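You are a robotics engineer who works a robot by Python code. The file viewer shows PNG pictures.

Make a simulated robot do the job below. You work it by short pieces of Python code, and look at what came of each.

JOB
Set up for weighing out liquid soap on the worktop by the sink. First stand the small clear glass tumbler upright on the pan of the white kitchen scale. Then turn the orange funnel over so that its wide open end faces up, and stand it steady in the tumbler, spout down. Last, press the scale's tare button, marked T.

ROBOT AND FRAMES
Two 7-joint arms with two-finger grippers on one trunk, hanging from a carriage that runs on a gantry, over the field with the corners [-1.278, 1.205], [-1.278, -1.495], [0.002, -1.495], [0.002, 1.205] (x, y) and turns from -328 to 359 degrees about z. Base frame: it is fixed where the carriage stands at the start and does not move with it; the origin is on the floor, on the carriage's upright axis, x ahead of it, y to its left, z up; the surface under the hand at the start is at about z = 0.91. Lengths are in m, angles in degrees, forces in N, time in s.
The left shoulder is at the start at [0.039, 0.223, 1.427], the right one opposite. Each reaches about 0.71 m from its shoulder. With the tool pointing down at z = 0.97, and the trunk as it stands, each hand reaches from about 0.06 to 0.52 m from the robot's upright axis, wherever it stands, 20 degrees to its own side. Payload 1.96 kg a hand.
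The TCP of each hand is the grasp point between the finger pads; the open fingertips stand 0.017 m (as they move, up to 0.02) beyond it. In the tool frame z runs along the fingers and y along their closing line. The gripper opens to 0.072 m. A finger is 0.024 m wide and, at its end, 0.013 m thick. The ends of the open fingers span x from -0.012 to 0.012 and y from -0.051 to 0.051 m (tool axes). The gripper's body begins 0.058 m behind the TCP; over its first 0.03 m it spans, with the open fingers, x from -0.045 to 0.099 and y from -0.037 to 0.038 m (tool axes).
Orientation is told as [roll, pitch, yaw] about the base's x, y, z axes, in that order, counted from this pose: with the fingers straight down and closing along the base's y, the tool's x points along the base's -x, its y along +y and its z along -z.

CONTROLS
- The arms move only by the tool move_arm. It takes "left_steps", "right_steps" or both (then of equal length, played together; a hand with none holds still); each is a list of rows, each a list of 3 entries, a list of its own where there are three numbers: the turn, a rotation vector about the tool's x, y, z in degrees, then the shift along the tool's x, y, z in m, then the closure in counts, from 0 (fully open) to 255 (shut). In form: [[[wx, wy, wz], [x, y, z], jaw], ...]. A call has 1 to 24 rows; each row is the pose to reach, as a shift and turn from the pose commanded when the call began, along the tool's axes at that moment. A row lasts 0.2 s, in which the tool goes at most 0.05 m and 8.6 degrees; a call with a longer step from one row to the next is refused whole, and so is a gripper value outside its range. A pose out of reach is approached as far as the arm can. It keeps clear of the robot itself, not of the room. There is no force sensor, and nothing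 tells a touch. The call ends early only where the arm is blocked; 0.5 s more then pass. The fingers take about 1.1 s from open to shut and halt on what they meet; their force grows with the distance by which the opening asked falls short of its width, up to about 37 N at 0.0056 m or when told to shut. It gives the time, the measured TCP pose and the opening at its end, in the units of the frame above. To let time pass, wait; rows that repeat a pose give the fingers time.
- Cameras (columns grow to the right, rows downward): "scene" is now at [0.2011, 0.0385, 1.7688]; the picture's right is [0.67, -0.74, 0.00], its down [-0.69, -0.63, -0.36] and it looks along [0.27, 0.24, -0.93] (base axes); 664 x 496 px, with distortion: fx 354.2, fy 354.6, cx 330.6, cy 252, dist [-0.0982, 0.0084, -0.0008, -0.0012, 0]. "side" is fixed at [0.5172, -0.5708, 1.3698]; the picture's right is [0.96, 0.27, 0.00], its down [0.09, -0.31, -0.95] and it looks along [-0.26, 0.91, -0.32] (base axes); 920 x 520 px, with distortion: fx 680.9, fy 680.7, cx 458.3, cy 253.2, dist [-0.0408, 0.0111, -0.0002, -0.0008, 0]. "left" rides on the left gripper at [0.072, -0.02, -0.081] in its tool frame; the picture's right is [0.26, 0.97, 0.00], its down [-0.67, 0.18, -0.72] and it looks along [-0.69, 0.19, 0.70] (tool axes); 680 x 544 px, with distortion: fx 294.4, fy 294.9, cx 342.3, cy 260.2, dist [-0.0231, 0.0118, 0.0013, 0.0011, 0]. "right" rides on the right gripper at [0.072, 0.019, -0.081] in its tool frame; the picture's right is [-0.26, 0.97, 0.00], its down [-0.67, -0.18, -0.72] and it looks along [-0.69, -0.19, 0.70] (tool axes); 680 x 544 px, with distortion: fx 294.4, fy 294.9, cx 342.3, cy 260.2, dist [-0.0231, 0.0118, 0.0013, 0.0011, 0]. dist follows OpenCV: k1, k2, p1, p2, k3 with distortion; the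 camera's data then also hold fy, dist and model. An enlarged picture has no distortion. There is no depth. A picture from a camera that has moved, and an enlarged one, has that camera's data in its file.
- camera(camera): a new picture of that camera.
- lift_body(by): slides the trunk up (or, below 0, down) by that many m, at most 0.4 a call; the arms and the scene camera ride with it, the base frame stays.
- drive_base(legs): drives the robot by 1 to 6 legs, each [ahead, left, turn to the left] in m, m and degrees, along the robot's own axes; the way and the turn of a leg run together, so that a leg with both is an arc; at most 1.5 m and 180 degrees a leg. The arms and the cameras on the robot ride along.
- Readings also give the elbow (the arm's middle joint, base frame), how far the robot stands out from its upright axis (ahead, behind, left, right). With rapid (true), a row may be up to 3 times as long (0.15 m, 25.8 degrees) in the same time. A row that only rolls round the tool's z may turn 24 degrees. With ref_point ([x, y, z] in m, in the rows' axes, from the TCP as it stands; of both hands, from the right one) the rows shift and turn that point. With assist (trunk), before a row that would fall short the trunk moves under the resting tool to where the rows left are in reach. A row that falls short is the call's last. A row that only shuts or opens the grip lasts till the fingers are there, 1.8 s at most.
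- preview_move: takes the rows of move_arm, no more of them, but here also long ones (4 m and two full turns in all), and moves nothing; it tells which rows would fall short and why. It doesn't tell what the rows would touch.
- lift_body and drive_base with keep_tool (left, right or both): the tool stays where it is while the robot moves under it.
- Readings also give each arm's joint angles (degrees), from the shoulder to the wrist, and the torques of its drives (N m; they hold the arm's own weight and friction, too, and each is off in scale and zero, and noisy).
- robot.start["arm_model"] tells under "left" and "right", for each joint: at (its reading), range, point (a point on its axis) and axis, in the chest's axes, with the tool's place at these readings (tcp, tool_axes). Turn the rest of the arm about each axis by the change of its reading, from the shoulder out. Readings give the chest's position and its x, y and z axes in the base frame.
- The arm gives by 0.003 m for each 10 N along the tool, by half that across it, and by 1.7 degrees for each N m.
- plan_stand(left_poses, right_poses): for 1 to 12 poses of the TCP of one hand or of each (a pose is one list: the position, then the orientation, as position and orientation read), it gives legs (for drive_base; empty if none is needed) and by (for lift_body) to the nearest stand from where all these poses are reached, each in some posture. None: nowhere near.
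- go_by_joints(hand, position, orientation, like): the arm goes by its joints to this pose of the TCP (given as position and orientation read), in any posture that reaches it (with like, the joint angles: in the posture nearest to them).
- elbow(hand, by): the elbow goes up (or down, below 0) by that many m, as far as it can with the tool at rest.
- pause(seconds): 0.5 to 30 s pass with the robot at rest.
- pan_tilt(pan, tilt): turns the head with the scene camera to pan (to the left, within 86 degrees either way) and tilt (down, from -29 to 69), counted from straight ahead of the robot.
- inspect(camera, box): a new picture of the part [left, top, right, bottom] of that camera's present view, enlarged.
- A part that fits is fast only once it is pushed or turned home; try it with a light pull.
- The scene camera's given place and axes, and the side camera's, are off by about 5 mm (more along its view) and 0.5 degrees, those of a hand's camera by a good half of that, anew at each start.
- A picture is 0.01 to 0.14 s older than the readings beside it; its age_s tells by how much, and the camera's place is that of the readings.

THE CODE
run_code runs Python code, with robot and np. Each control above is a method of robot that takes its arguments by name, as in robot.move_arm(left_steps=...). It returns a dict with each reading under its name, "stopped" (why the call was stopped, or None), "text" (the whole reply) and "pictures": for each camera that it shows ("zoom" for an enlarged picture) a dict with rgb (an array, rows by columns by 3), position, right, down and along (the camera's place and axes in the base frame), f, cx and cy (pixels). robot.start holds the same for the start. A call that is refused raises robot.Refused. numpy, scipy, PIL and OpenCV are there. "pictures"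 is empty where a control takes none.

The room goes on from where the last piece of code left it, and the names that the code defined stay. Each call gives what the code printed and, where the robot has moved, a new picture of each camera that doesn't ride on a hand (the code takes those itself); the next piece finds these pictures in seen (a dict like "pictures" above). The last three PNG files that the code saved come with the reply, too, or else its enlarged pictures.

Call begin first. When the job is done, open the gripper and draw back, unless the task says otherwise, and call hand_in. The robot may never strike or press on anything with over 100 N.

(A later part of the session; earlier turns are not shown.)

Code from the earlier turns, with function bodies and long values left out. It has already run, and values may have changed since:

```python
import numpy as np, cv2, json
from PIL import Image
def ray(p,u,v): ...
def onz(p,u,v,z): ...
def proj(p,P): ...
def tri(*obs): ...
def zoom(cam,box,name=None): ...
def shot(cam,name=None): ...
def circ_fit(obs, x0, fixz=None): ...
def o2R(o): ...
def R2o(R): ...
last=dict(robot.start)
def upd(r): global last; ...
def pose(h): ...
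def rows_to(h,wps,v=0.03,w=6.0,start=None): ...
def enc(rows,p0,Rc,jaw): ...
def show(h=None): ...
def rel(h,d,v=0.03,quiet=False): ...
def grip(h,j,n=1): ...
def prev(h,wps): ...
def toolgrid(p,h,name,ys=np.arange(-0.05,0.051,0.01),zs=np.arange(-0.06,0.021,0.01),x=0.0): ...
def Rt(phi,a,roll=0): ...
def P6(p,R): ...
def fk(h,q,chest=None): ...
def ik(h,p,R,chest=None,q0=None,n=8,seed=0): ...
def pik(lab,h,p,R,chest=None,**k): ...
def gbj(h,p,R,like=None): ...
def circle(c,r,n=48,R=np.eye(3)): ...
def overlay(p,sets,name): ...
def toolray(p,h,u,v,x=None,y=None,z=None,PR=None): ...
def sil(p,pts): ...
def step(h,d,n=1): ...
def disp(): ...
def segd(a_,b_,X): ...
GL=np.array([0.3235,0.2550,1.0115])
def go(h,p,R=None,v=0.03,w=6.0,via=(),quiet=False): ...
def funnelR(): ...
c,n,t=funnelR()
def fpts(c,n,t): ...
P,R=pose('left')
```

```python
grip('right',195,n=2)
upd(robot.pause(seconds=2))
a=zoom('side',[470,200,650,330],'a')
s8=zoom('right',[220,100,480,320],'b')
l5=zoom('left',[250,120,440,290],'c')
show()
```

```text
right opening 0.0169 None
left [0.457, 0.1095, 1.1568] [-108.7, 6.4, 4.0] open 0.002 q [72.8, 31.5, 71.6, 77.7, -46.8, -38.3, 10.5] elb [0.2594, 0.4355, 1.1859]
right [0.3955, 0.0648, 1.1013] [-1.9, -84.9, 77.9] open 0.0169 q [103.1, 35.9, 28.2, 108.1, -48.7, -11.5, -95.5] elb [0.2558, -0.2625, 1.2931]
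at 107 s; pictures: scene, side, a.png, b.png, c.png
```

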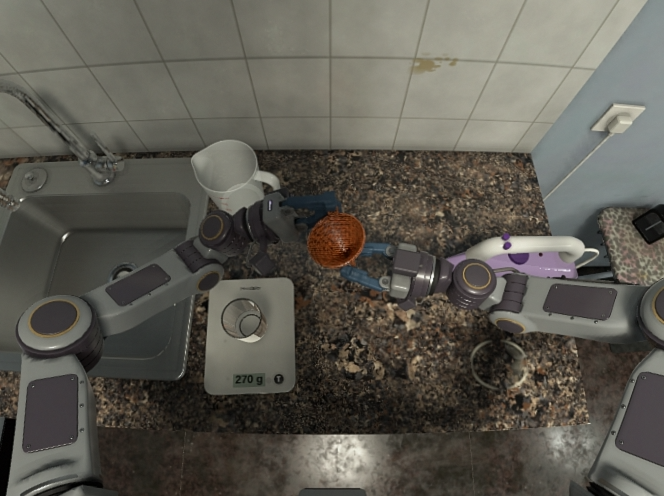

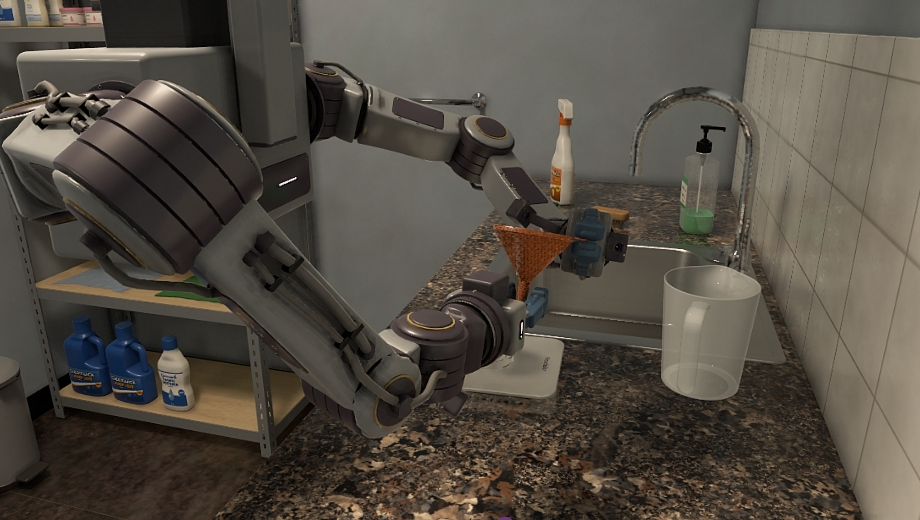

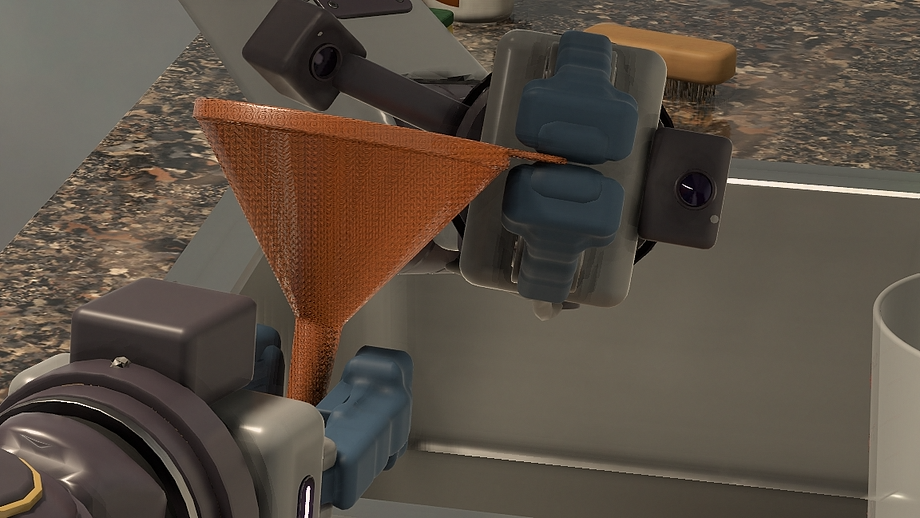

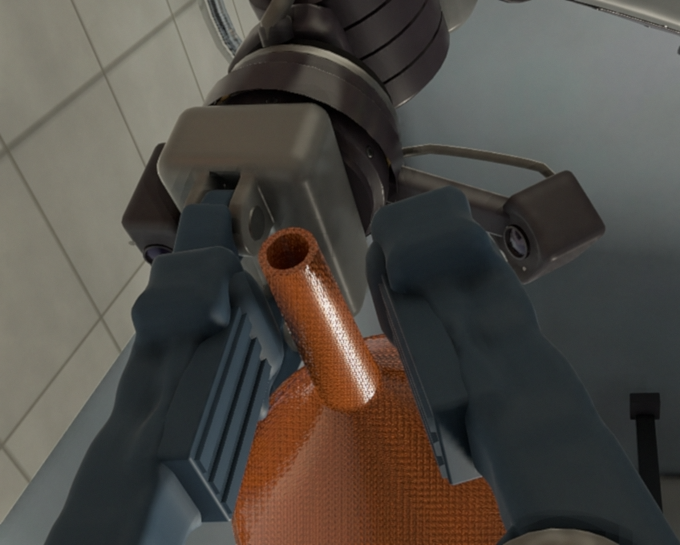

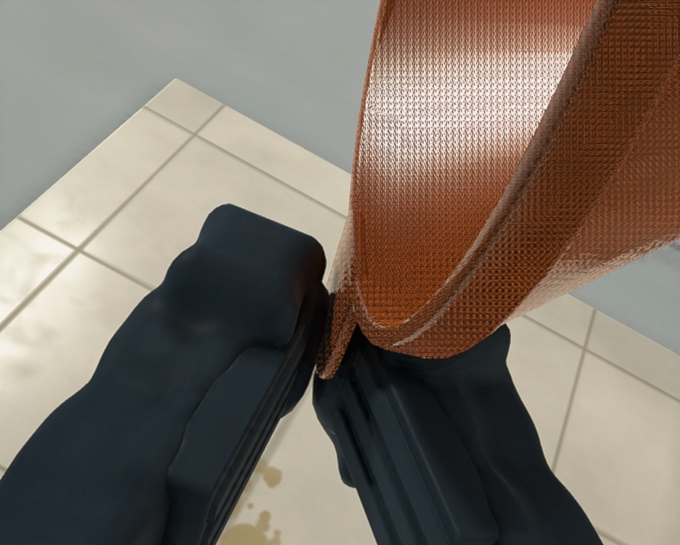

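```python
def omask(p):
    hsv=cv2.cvtColor(p['rgb'],cv2.COLOR_RGB2HSV);return (hsv[...,0]<16)&(hsv[...,1]>120)&(hsv[...,2]>50)
def cen(p):
    m=omask(p);y,x=np.nonzero(m);return len(x),x.mean().round(2),y.mean().round(2)
k1=zoom('side',[485,215,590,300])
upd(robot.pause(seconds=4))
k2=zoom('side',[485,215,590,300])
print(cen(k1),cen(k2))
drift=np.hypot(cen(k1)[1]-cen(k2)[1],cen(k1)[2]-cen(k2)[2]);print('drift px',drift)
PL,RLm=pose('left')
if drift<3:
    grip('right',130)
    P,R=pose('right')
    go('right',P-0.075*R[:,2],R,v=0.015)
l6=zoom('left',[250,120,440,290],'a')
a=zoom('side',[470,200,650,330],'b')
```

```text
(100684, np.float64(418.15), np.float64(224.59)) (100270, np.float64(418.24), np.float64(225.1))
drift px 0.5178802950489586
right opening 0.0349 None
right [0.3751, -0.0059, 1.1066] [-1.9, -85.0, 77.8] open 0.0349 q [111.1, 47.9, 17.7, 112.9, -49.7, -22.5, -98.0] elb [0.216, -0.3079, 1.3077]
at 113 s; pictures: scene, side, a.png, b.png
```

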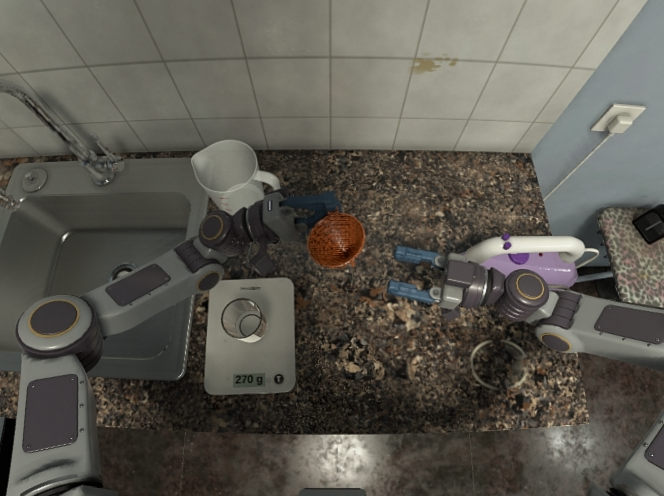

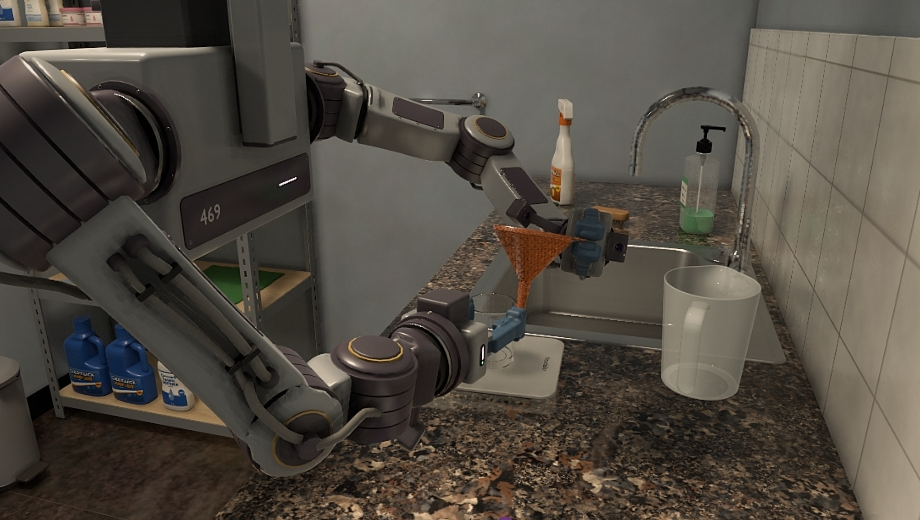

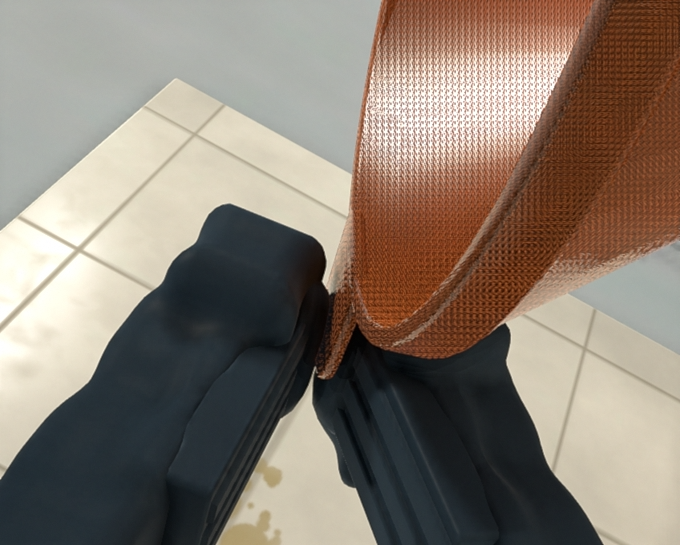

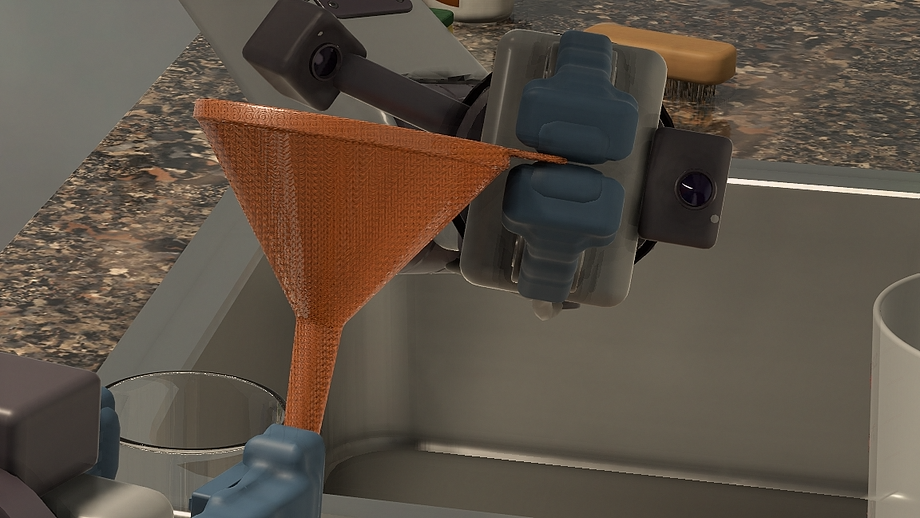

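```python
cL=RLm.T@(c-PL);print('funnel centre in left tool',cL)
PHr=np.array([0.29,-0.04,1.15])
go('right',PHr,Rt(76,15,-135),v=0.025,w=8)
go('right',PHr,Rt(76,15,-60),w=8)
go('right',PHr,Rt(76,15,0),w=8)
RLv=Rt(-80,0,90)
def Lpose(cz,dx=0,dy=0): return np.array([GL[0]+dx,GL[1]+dy,cz])-RLv@cL
prev('left',[(Lpose(1.15),RLv),(Lpose(1.025),RLv)])
go('left',Lpose(1.15),RLv,v=0.012,w=2)
a=zoom('side',[420,190,620,390],'a')
b=zoom('scene',[170,250,330,400],'b')
l7=shot('left','c')
```

```text
funnel centre in left tool [ 0.0565 -0.0012  0.0082]
right [0.2929, -0.0413, 1.1519] [69.4, -43.1, 0.1] open 0.0349 q [157.2, 59.5, -15.3, 139.1, -27.7, -24.5, -60.8] elb [0.1121, -0.35, 1.3749]
right [0.2887, -0.0401, 1.1479] [72.8, 28.9, -22.2] open 0.0349 q [158.8, 62.2, -14.9, 139.5, -23.8, -24.8, 13.2] elb [0.1054, -0.3565, 1.3606]
right [0.2906, -0.0394, 1.1504] [0.6, 75.0, -103.5] open 0.0349 q [159.0, 62.0, -14.8, 139.5, -23.9, -24.7, 73.5] elb [0.1029, -0.354, 1.3633]
every row is in reach
left [0.3791, 0.2724, 1.1483] [-90.6, 0.1, 9.8] open 0.002 q [100.5, 72.1, 47.5, 108.8, -25.6, -46.4, -9.3] elb [0.1416, 0.5647, 1.2673]
at 124 s; pictures: scene, side, a.png, b.png, c.png
```

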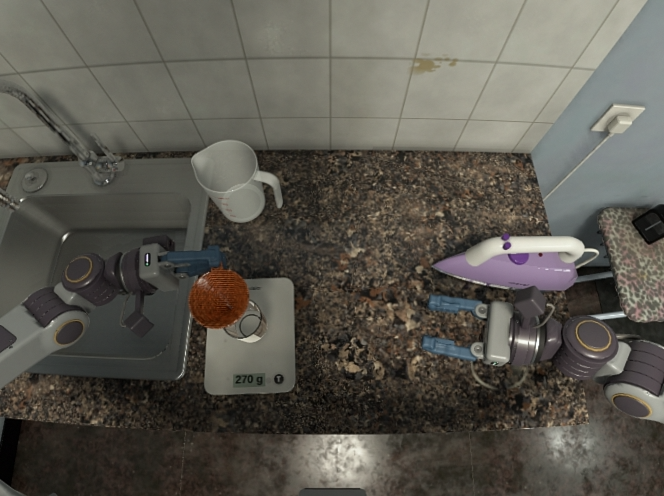

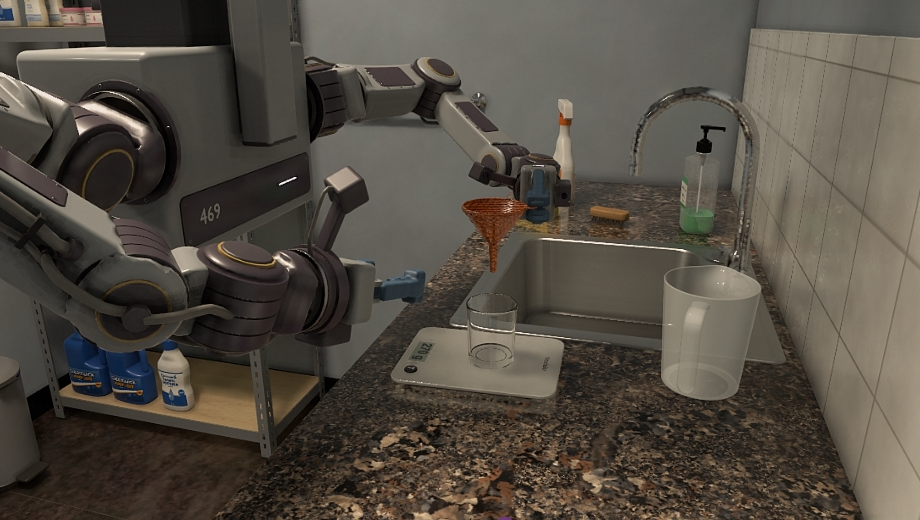

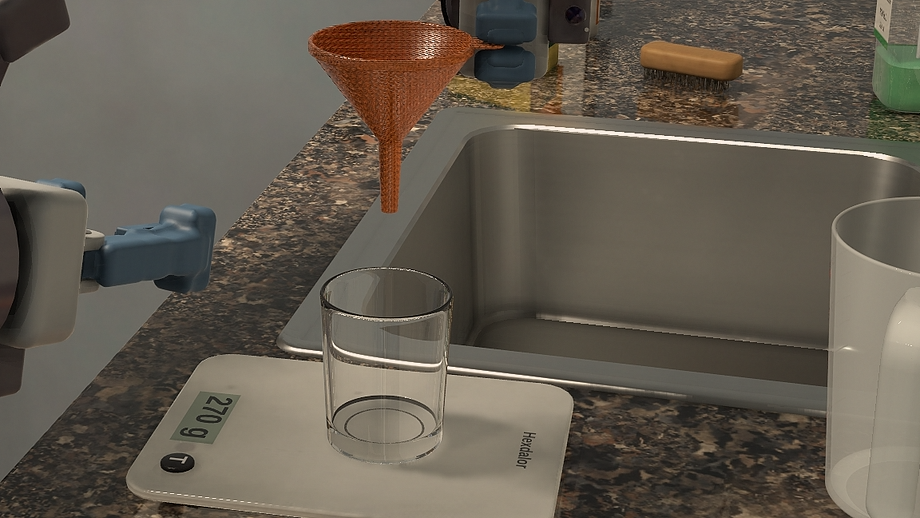

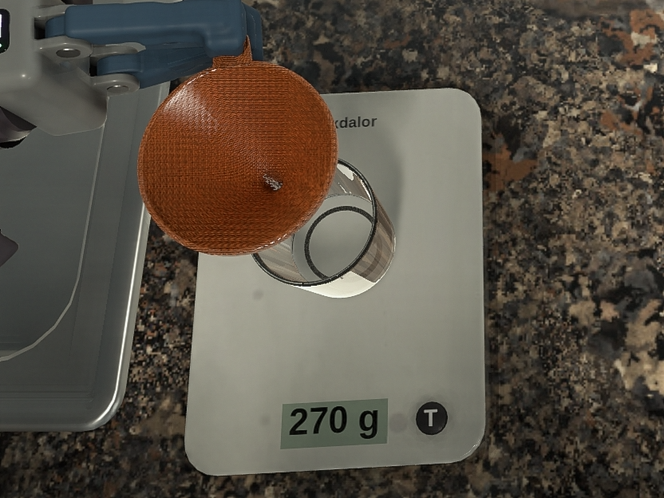

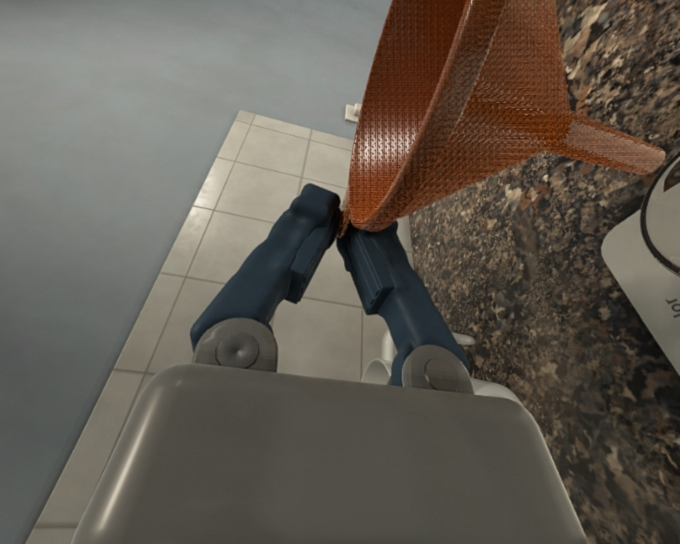

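```python
go('left',Lpose(1.046),RLv,v=0.01)
a=zoom('side',[430,255,570,375],'a')
b=zoom('scene',[190,270,300,400],'b')
l8=shot('left','c')
```

```text
left [0.3775, 0.2733, 1.046] [-89.6, -0.1, 10.3] open 0.002 q [78.8, 60.7, 48.1, 93.5, -41.8, -48.0, -12.7] elb [0.1773, 0.5422, 1.2191]
at 126 s; pictures: scene, side, a.png, b.png, c.png
```

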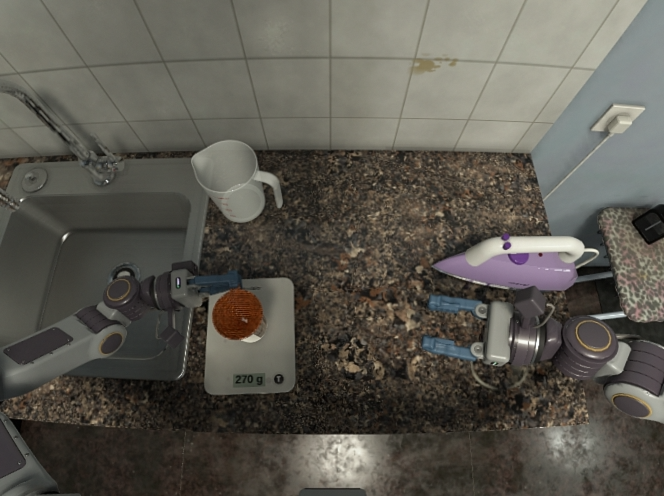

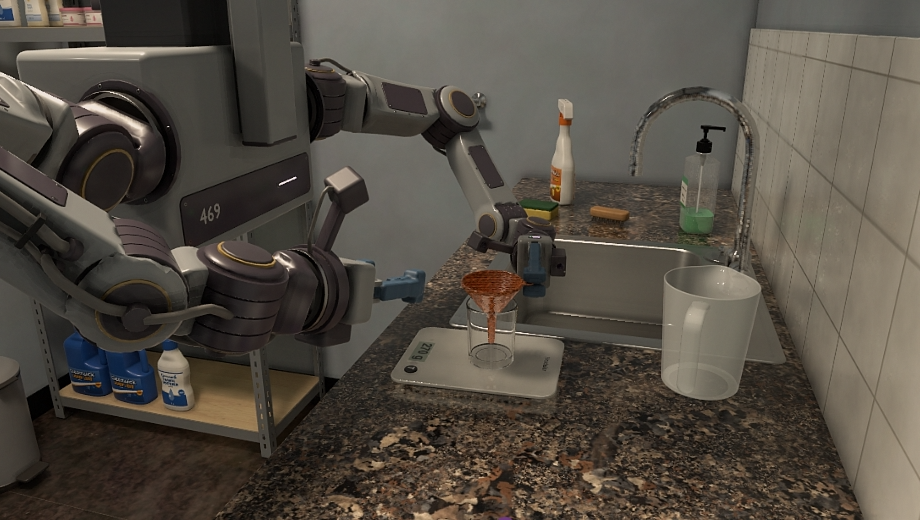

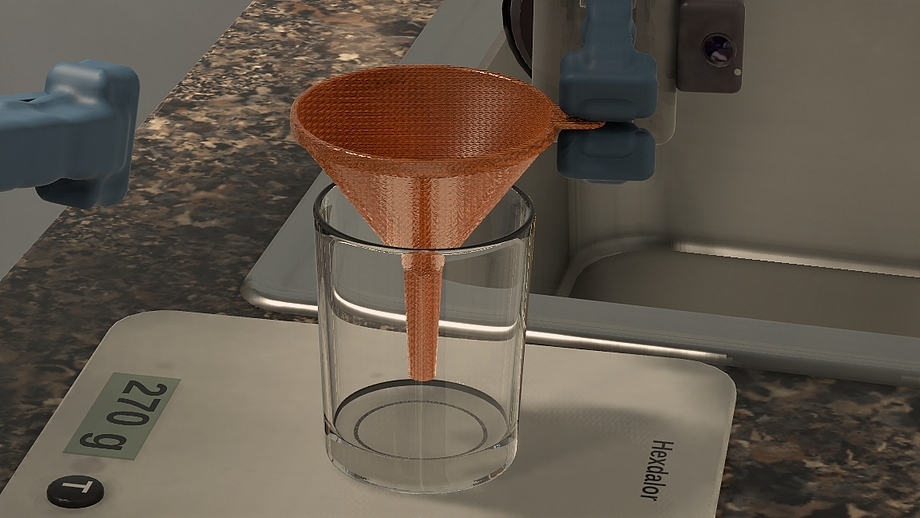

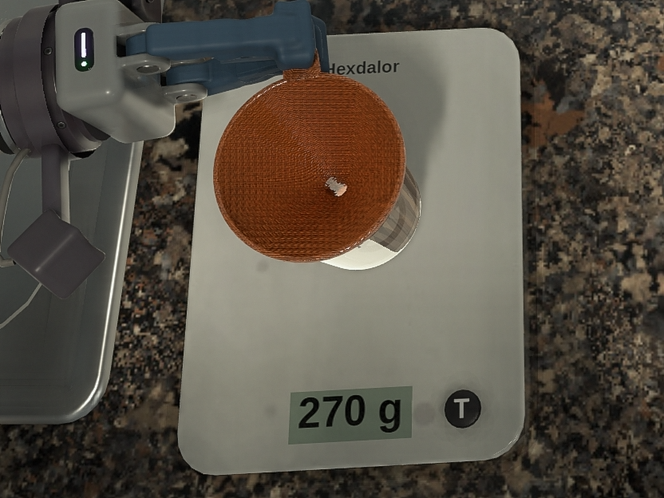

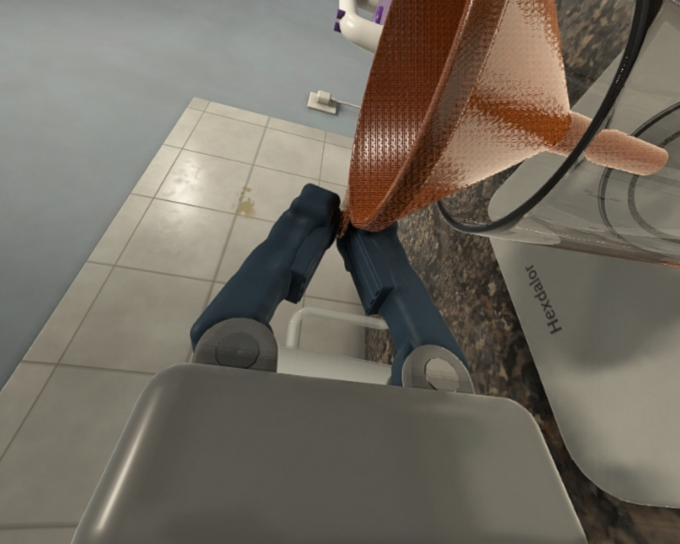

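```python
fr=circ_fit([(a,[(291,115),(425,64),(559,112),(425,160),(340,77),(515,80)]),(b,[(213,170),(310,74),(406,168),(300,262),(240,105),(380,105),(240,236)])],[0.328,0.253,1.046,0.041])
print('funnel rim',fr)
print('funnel scene only',circ_fit([(b,[(213,170),(310,74),(406,168),(300,262),(240,105),(380,105),(240,236)])],[0.328,0.253,1.046,0.041],fixz=1.046))
print('glass side',circ_fit([(a,[(313,210),(537,212),(425,254),(345,240),(505,243),(330,185),(520,187)])],[0.328,0.253,1.011,0.035],fixz=1.011))
print('funnel side',circ_fit([(a,[(291,115),(425,64),(559,112),(425,160),(340,77),(515,80)])],[0.328,0.253,1.046,0.041],fixz=1.046))
print('T now',onz(b,462.5,408,0.929))
```

```text
funnel rim (array([0.3287, 0.2518, 1.0451, 0.0408]), np.float64(0.0023628115221680096))
funnel scene only (array([0.3271, 0.2509, 1.046 , 0.0408]), np.float64(0.0016033265178647393))
glass side (array([0.3299, 0.2559, 1.011 , 0.0353]), np.float64(0.00039074793368592403))
funnel side (array([0.3308, 0.2501, 1.046 , 0.0407]), np.float64(0.0013346980940612471))
T now [0.2311 0.1955 0.929 ]
at 126 s; pictures: none, as the robot has not moved
```

```python
def dispimg():
    z=zoom('scene',[215,360,295,400]);u=proj(z,[0.2296,0.2495,0.928])[0]
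    g=cv2.cvtColor(z['rgb'],cv2.COLOR_RGB2GRAY).astype(float)
    x,y=int(u[0]),int(u[1]);cr=g[max(0,y-40):y+40,max(0,x-100):x+100]
    return z['rgb'],cv2.GaussianBlur(cr/np.median(cr),(0,0),2)
im0,d0=dispimg()
ims=[im0]
print(step('left',[0.0007,0.0012,-0.009],3))
for i in range(3):
    upd(robot.pause(seconds=0.5))
    im,d=dispimg();ims.append(im);diff=np.abs(d-d0).mean();print(last['left_position'],'diff',diff)
    if diff>0.04 or i==2: break
    step('left',[0,0,-0.002],2)
Image.fromarray(np.hstack([cv2.resize(x,(300,225)) for x in ims])).save('a.png')
a=zoom('side',[430,255,570,375],'b')
```

```text
[0.379, 0.2756, 1.0351]
[0.379, 0.2755, 1.0349] diff 0.015196488661819899
[0.3784, 0.2747, 1.0318] diff 0.013315730245758895
[0.3782, 0.2742, 1.032] diff 0.12345687434677993
at 131 s; pictures: scene, side, a.png, b.png
```

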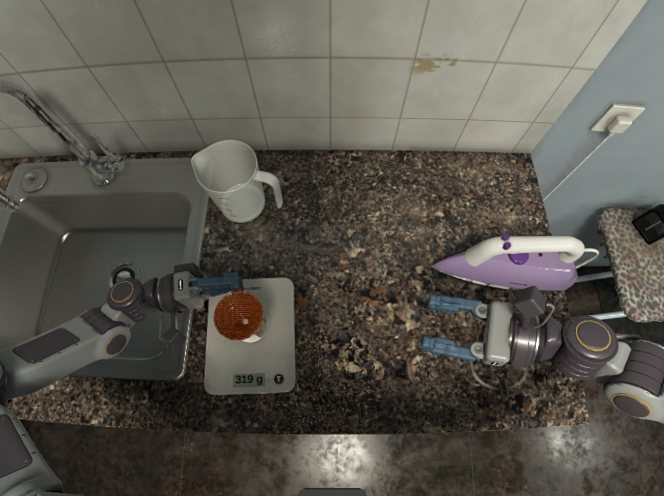

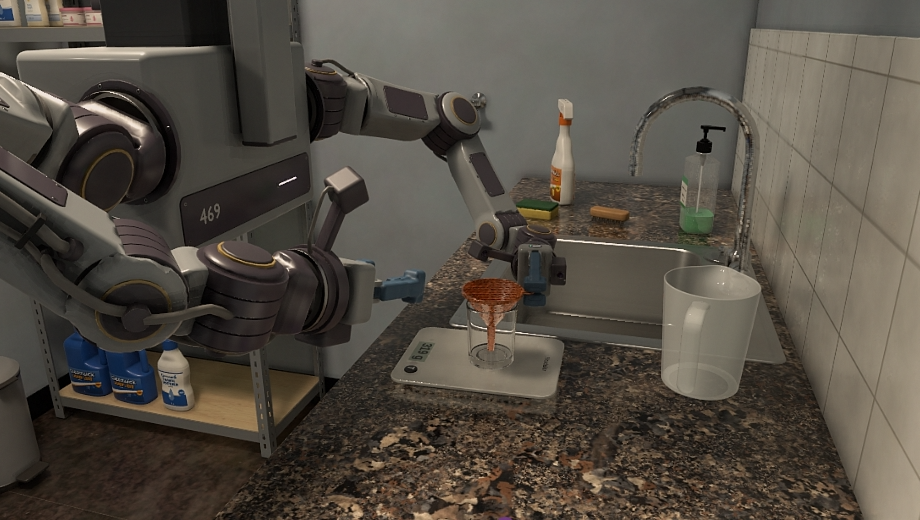

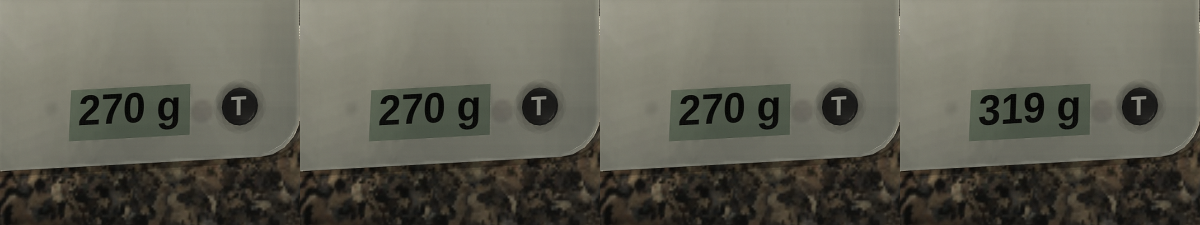

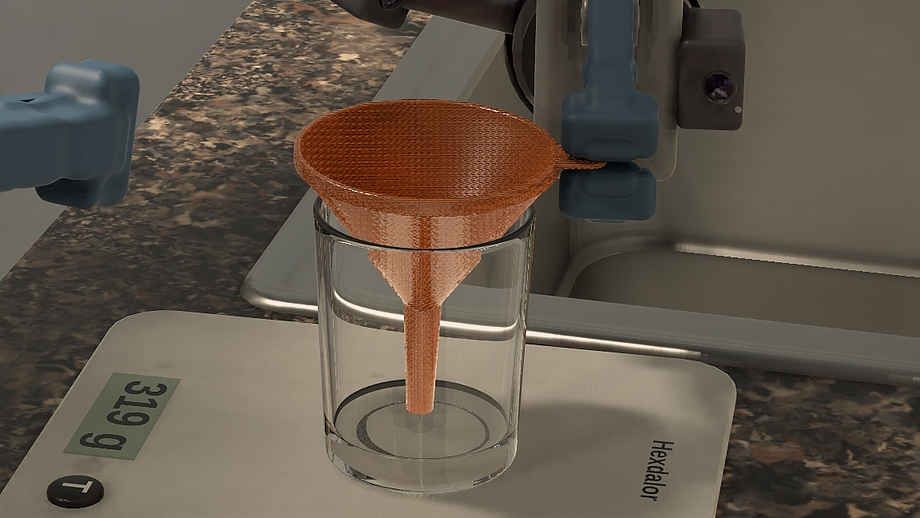

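```python
grip('left',185,n=2)
upd(robot.pause(seconds=1.0))
a=zoom('side',[430,255,570,375],'a')
P,R=pose('left')
go('left',P-0.018*R[:,0],R,v=0.005)
b=zoom('side',[430,255,570,375],'b')
```

```text
left opening 0.02 None
left [0.3965, 0.2776, 1.0321] [-89.7, 0.0, 10.3] open 0.02 q [73.1, 56.8, 52.9, 84.6, -45.3, -50.8, -8.2] elb [0.1869, 0.5313, 1.2052]
at 134 s; pictures: scene, side, a.png, b.png
```

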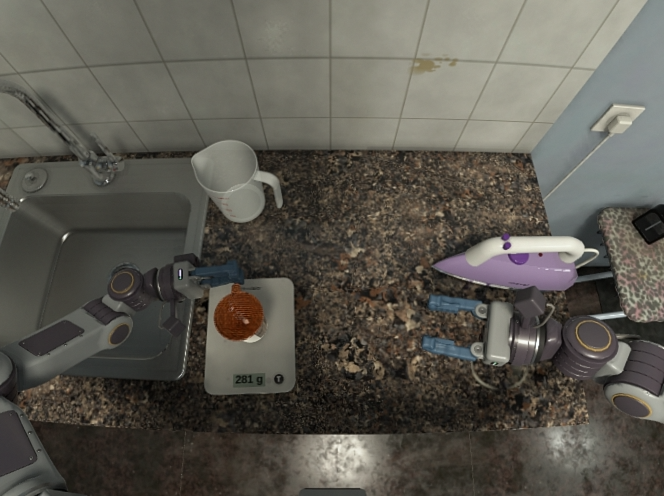

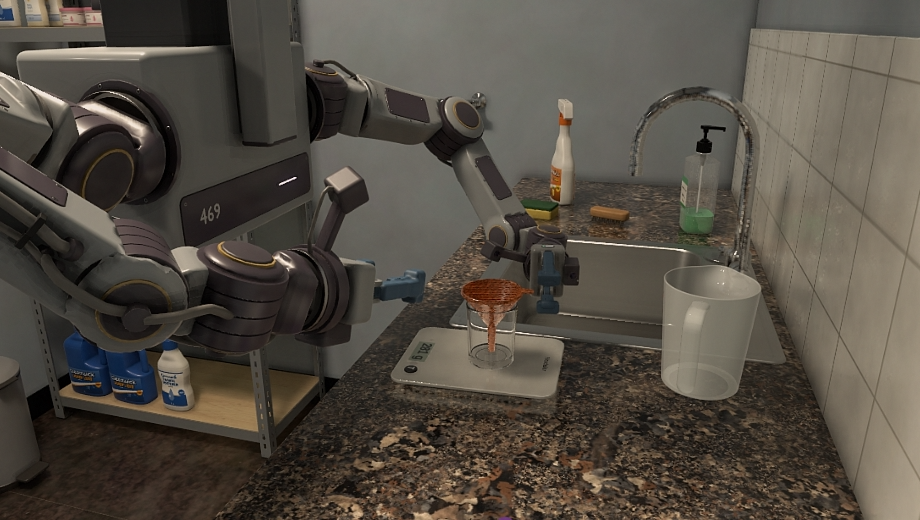

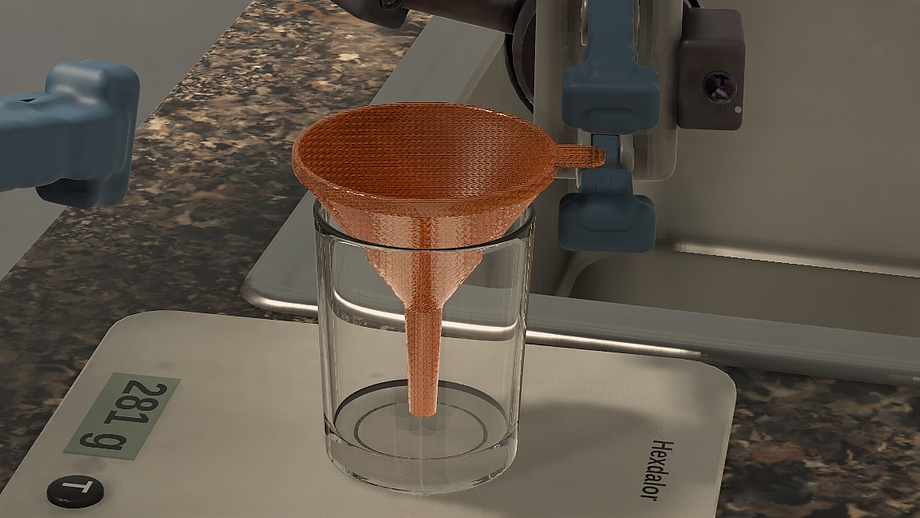

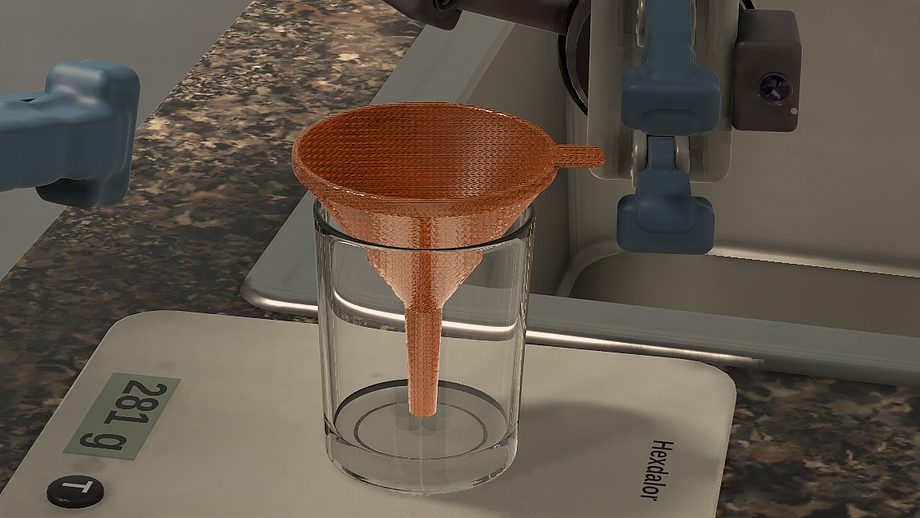

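```python
P,R=pose('left')
go('left',P-0.06*R[:,2]+[0,0,0.01],R,v=0.015)
go('left',[0.37,0.42,1.17],R,v=0.025)
TB=np.array([0.2266,0.1987,0.930])
cp=np.array([0,-0.0155,0.0195])
for o in ([25,0,0],[25,0,-20],[25,0,20]):
    RT=o2R(o);pik(str(o),'right',TB-RT@cp,RT,n=4,q0=[90,30,50,110,20,30,0])
    pik(str(o)+' hi','right',TB-RT@cp+[0,-0.03,0.1],RT,n=1,q0=[90,30,50,110,20,30,0])
```

```text
left [0.3856, 0.3368, 1.0415] [-89.7, 0.0, 10.3] open 0.02 q [71.0, 63.8, 55.8, 80.7, -49.5, -60.5, -2.6] elb [0.1628, 0.5486, 1.2078]
left [0.3709, 0.421, 1.1706] [-89.7, 0.0, 10.3] open 0.02 q [104.5, 84.7, 48.3, 89.5, -31.6, -75.0, 4.6] elb [0.0893, 0.5814, 1.2603]
[25, 0, 0] 
    m20 [84, -3, 72, 107, 50, 18, 13] elb [ 0.3  -0.08  1.23]
[25, 0, 0] hi 
    m21 [110, 3, 75, 123, 46, 3, 30] elb [ 0.29 -0.11  1.35]
[25, 0, -20] 
    m18 [79, -5, 77, 109, 61, 31, 35] elb [ 0.29 -0.07  1.21]
[25, 0, -20] hi 
    m18 [113, -2, 75, 126, 51, 11, 57] elb [ 0.28 -0.09  1.36]
[25, 0, 20] 
    m21 [86, -2, 71, 103, 48, 5, -8] elb [ 0.3  -0.08  1.24]
[25, 0, 20] hi 
    m25 [109, 5, 74, 119, 44, -7, 7] elb [ 0.29 -0.12  1.34]
at 137 s; pictures: scene, side
```

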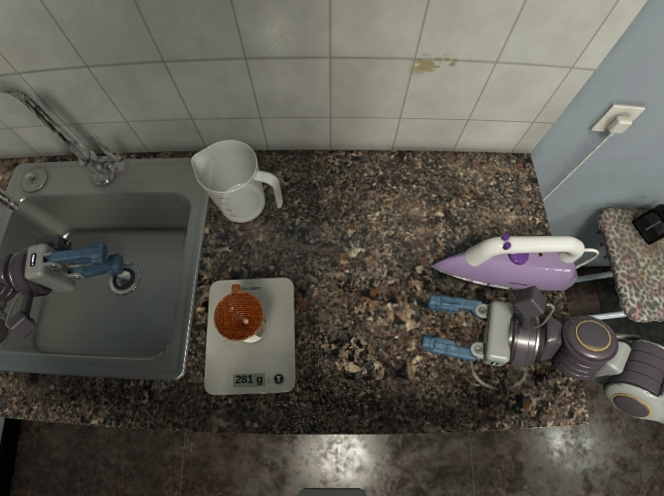

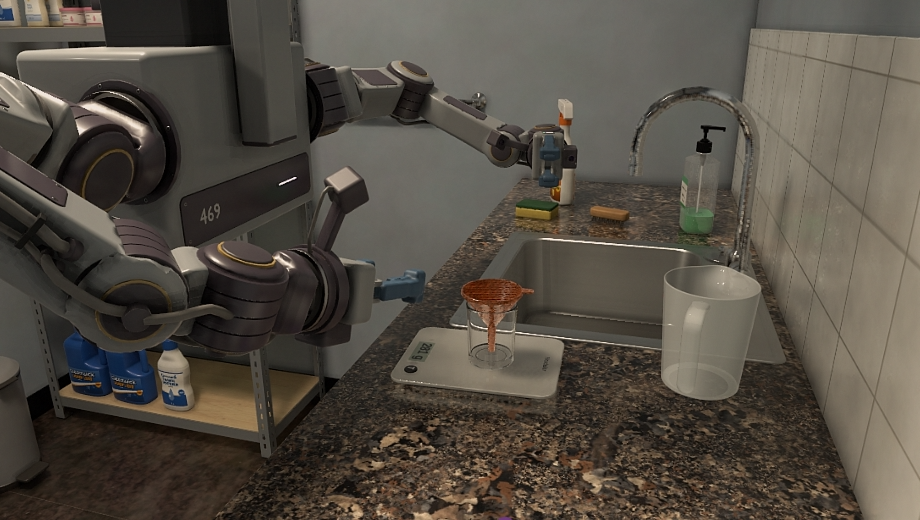

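```python
r=upd(robot.lift_body(by=0.09));print(r['stopped'],r['chest position'])
r=upd(robot.drive_base(legs=[[0,0.08,0]]));print(r['stopped'],r['robot x, y, heading'])
grip('right',255)
RT=o2R([25,0,0])
pp=np.array([0.25,0.09,1.16])
pik('pp','right',pp,RT,n=3,q0=[100,20,60,110,40,0,10])
pik('press','right',TB-RT@cp,RT,n=3,q0=[100,20,60,110,40,0,10])
gbj('right',pp,RT,[115,25,50,120,30,0,10])
```

```text
None [-0.0025, 0.1028, 1.3574]
None [0.0017, 0.181, 0.0]
right opening 0.0 None
pp 
    m1 [113, 47, 71, 143, 51, -5, 7] elb [ 0.23 -0.21  1.42]
press 
    m36 [71, 14, 62, 108, 36, 26, -11] elb [ 0.28 -0.08  1.26]
stopped None
right [0.2507, 0.0892, 1.1601] [25.0, 0.0, 0.1] open 0.0 q [133.6, 36.6, 43.8, 142.7, 28.7, -5.8, 7.7] elb [0.2113, -0.1818, 1.4936]
at 143 s; pictures: scene, side
```

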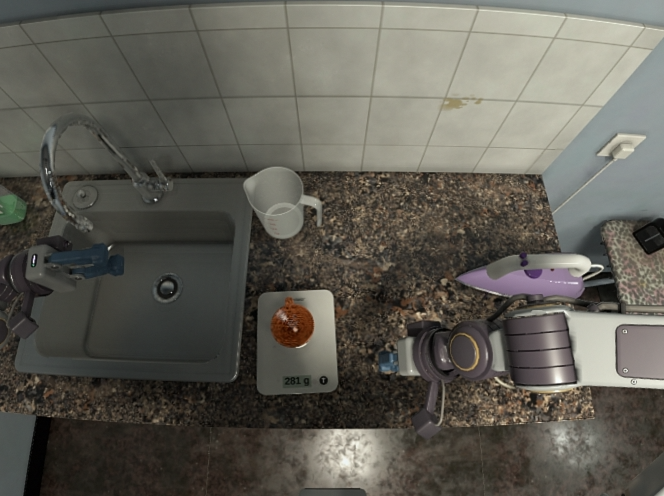

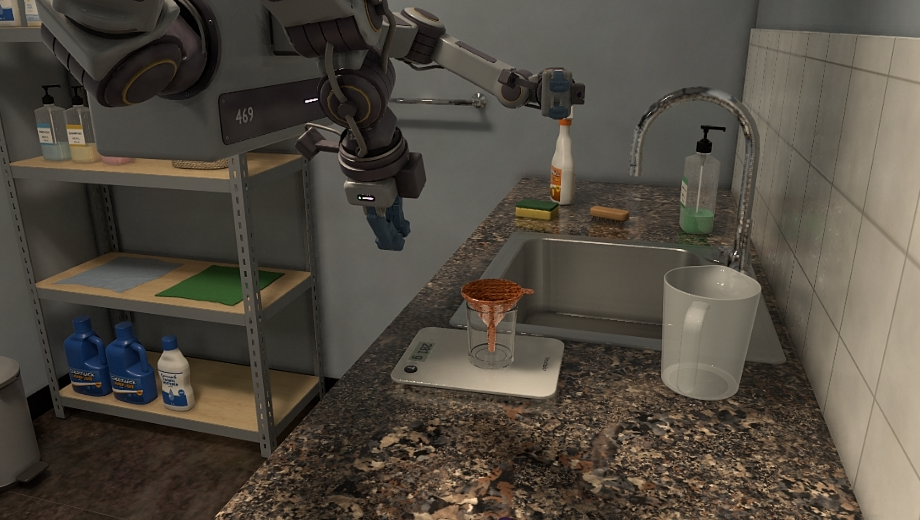

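```python
PT=TB-RT@cp
go('right',PT+[0,0,0.04],RT,v=0.022,via=[([0.235,0.16,1.05],RT)])
go('right',PT+[0,0,0.015],RT,v=0.008)
a=zoom('side',[360,305,470,395],'a')
b=zoom('right',[230,110,470,310],'b')
cc=zoom('scene',[270,335,370,410],'c')
```

```text
right [0.2274, 0.2053, 0.9945] [24.9, 0.2, 0.1] open 0.0 q [93.8, 2.2, 44.6, 115.9, 21.0, 19.8, 8.8] elb [0.2985, -0.031, 1.3544]
right [0.2252, 0.2032, 0.9687] [25.1, -0.2, 0.0] open 0.0 q [89.4, 1.2, 41.8, 112.1, 18.0, 21.4, 5.3] elb [0.3017, -0.0288, 1.3354]
at 147 s; pictures: scene, side, a.png, b.png, c.png
```

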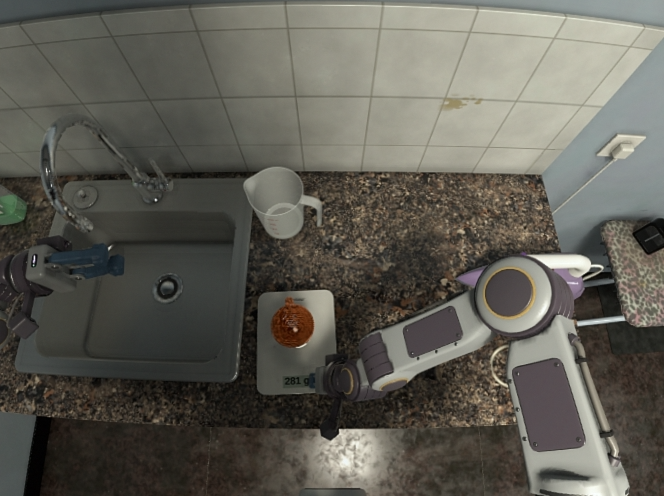

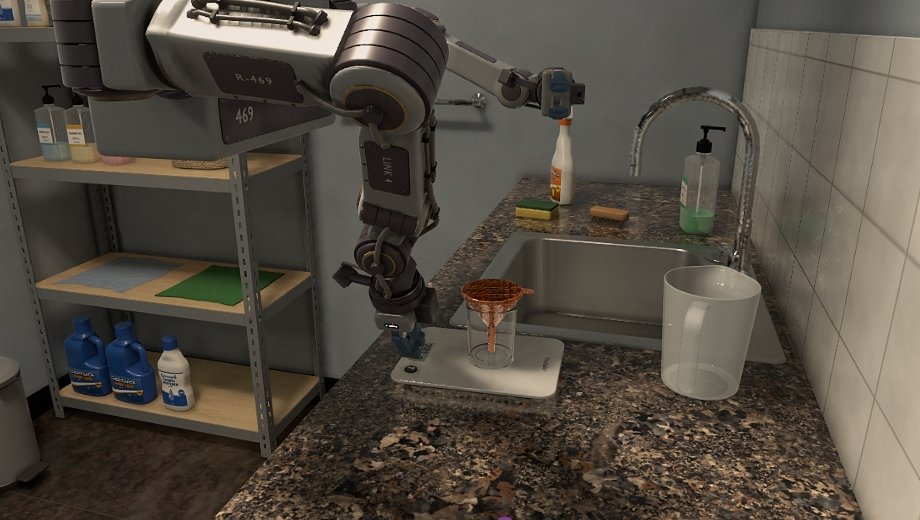

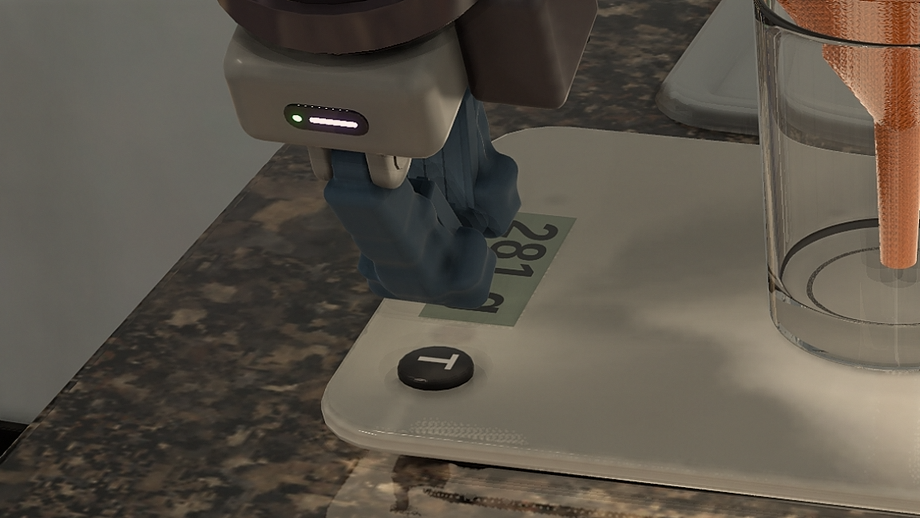

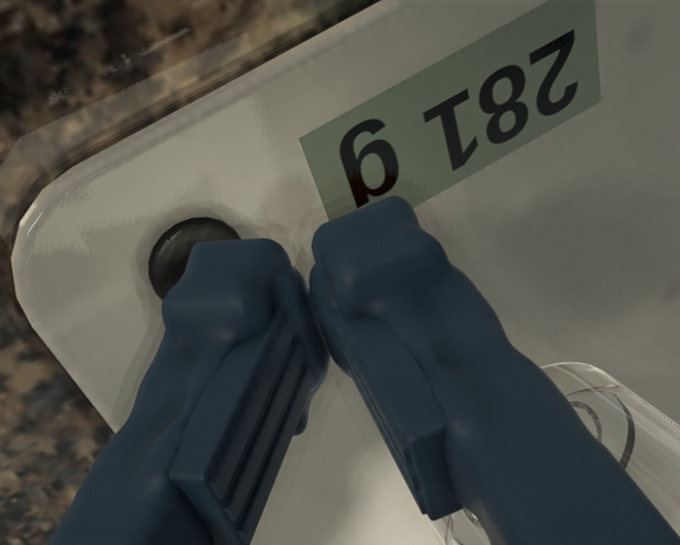

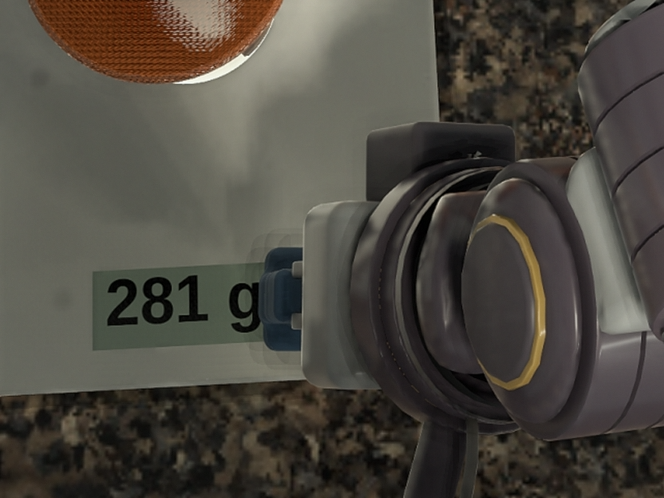

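```python
print('btn',circ_fit([(b,[(148,265),(160,238),(180,221),(205,217),(230,227),(158,295)])],[0.227,0.199,0.929,0.009],fixz=0.929))
P,R=pose('right');print('contact pt',P+R@cp)
print('finger corner',P+R@toolray(b,'right',192,246,x=0.008),toolray(b,'right',192,246,x=0.008))
print(step('right',[0.001,0,-0.010],3))
a=zoom('side',[375,330,455,390],'a')
b2=zoom('right',[230,110,470,310],'b')
```

```text
btn (array([0.2267, 0.1991, 0.929 , 0.0087]), np.float64(0.00014407261150916305))
contact pt [0.2253 0.1974 0.9445]
finger corner [0.2173 0.1986 0.9391] [ 0.008  -0.0167  0.0248]
[0.2266, 0.203, 0.9583]
at 148 s; pictures: scene, side, a.png, b.png
```

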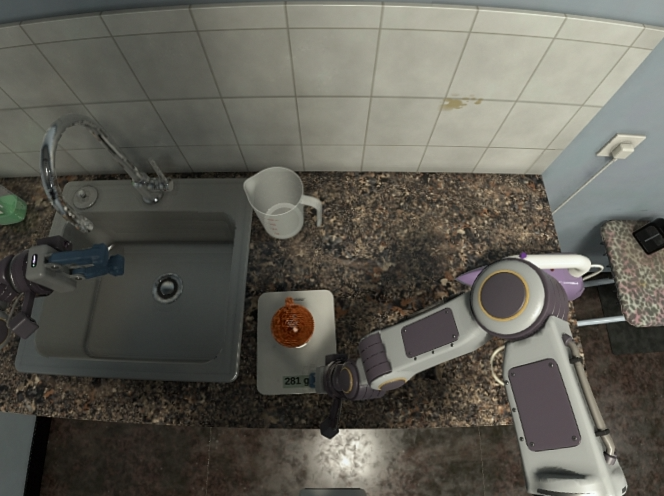

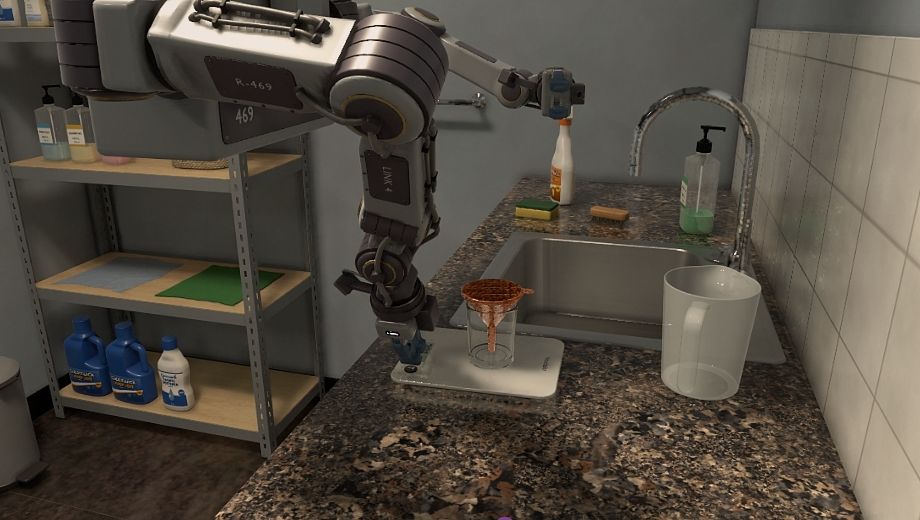

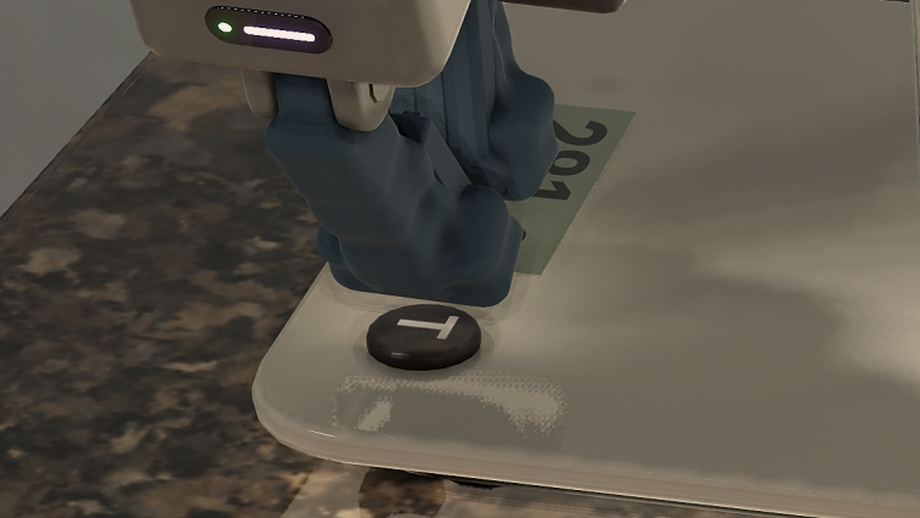

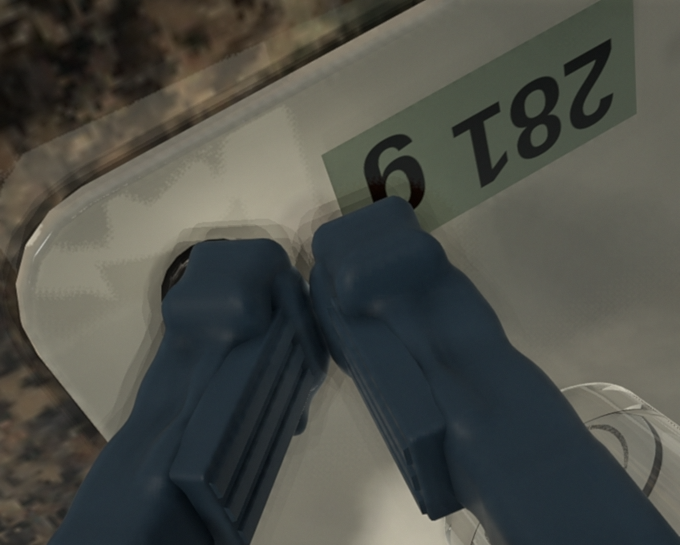

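```python
ims=[]
def look():
    s=zoom('side',[385,345,445,390])['rgb'];h=zoom('right',[250,100,470,270])['rgb']
    return np.vstack([cv2.resize(s,(400,225)),cv2.resize(h,(400,320))])
for dz in (0.0035,0.0015):
    print(step('right',[0,0.0005,-dz],2),last['right_joint torques'])
    ims.append(look())
Image.fromarray(np.hstack(ims)).save('a.png')
```

```text
[0.2256, 0.2048, 0.9541] [9.69, -0.22, 4.26, 1.44, -0.82, 0.05, 0.07]
[0.2267, 0.2044, 0.9544] [10.03, -0.04, 4.32, 1.19, -0.77, 0.02, 0.07]
at 150 s; pictures: scene, side, a.png
```

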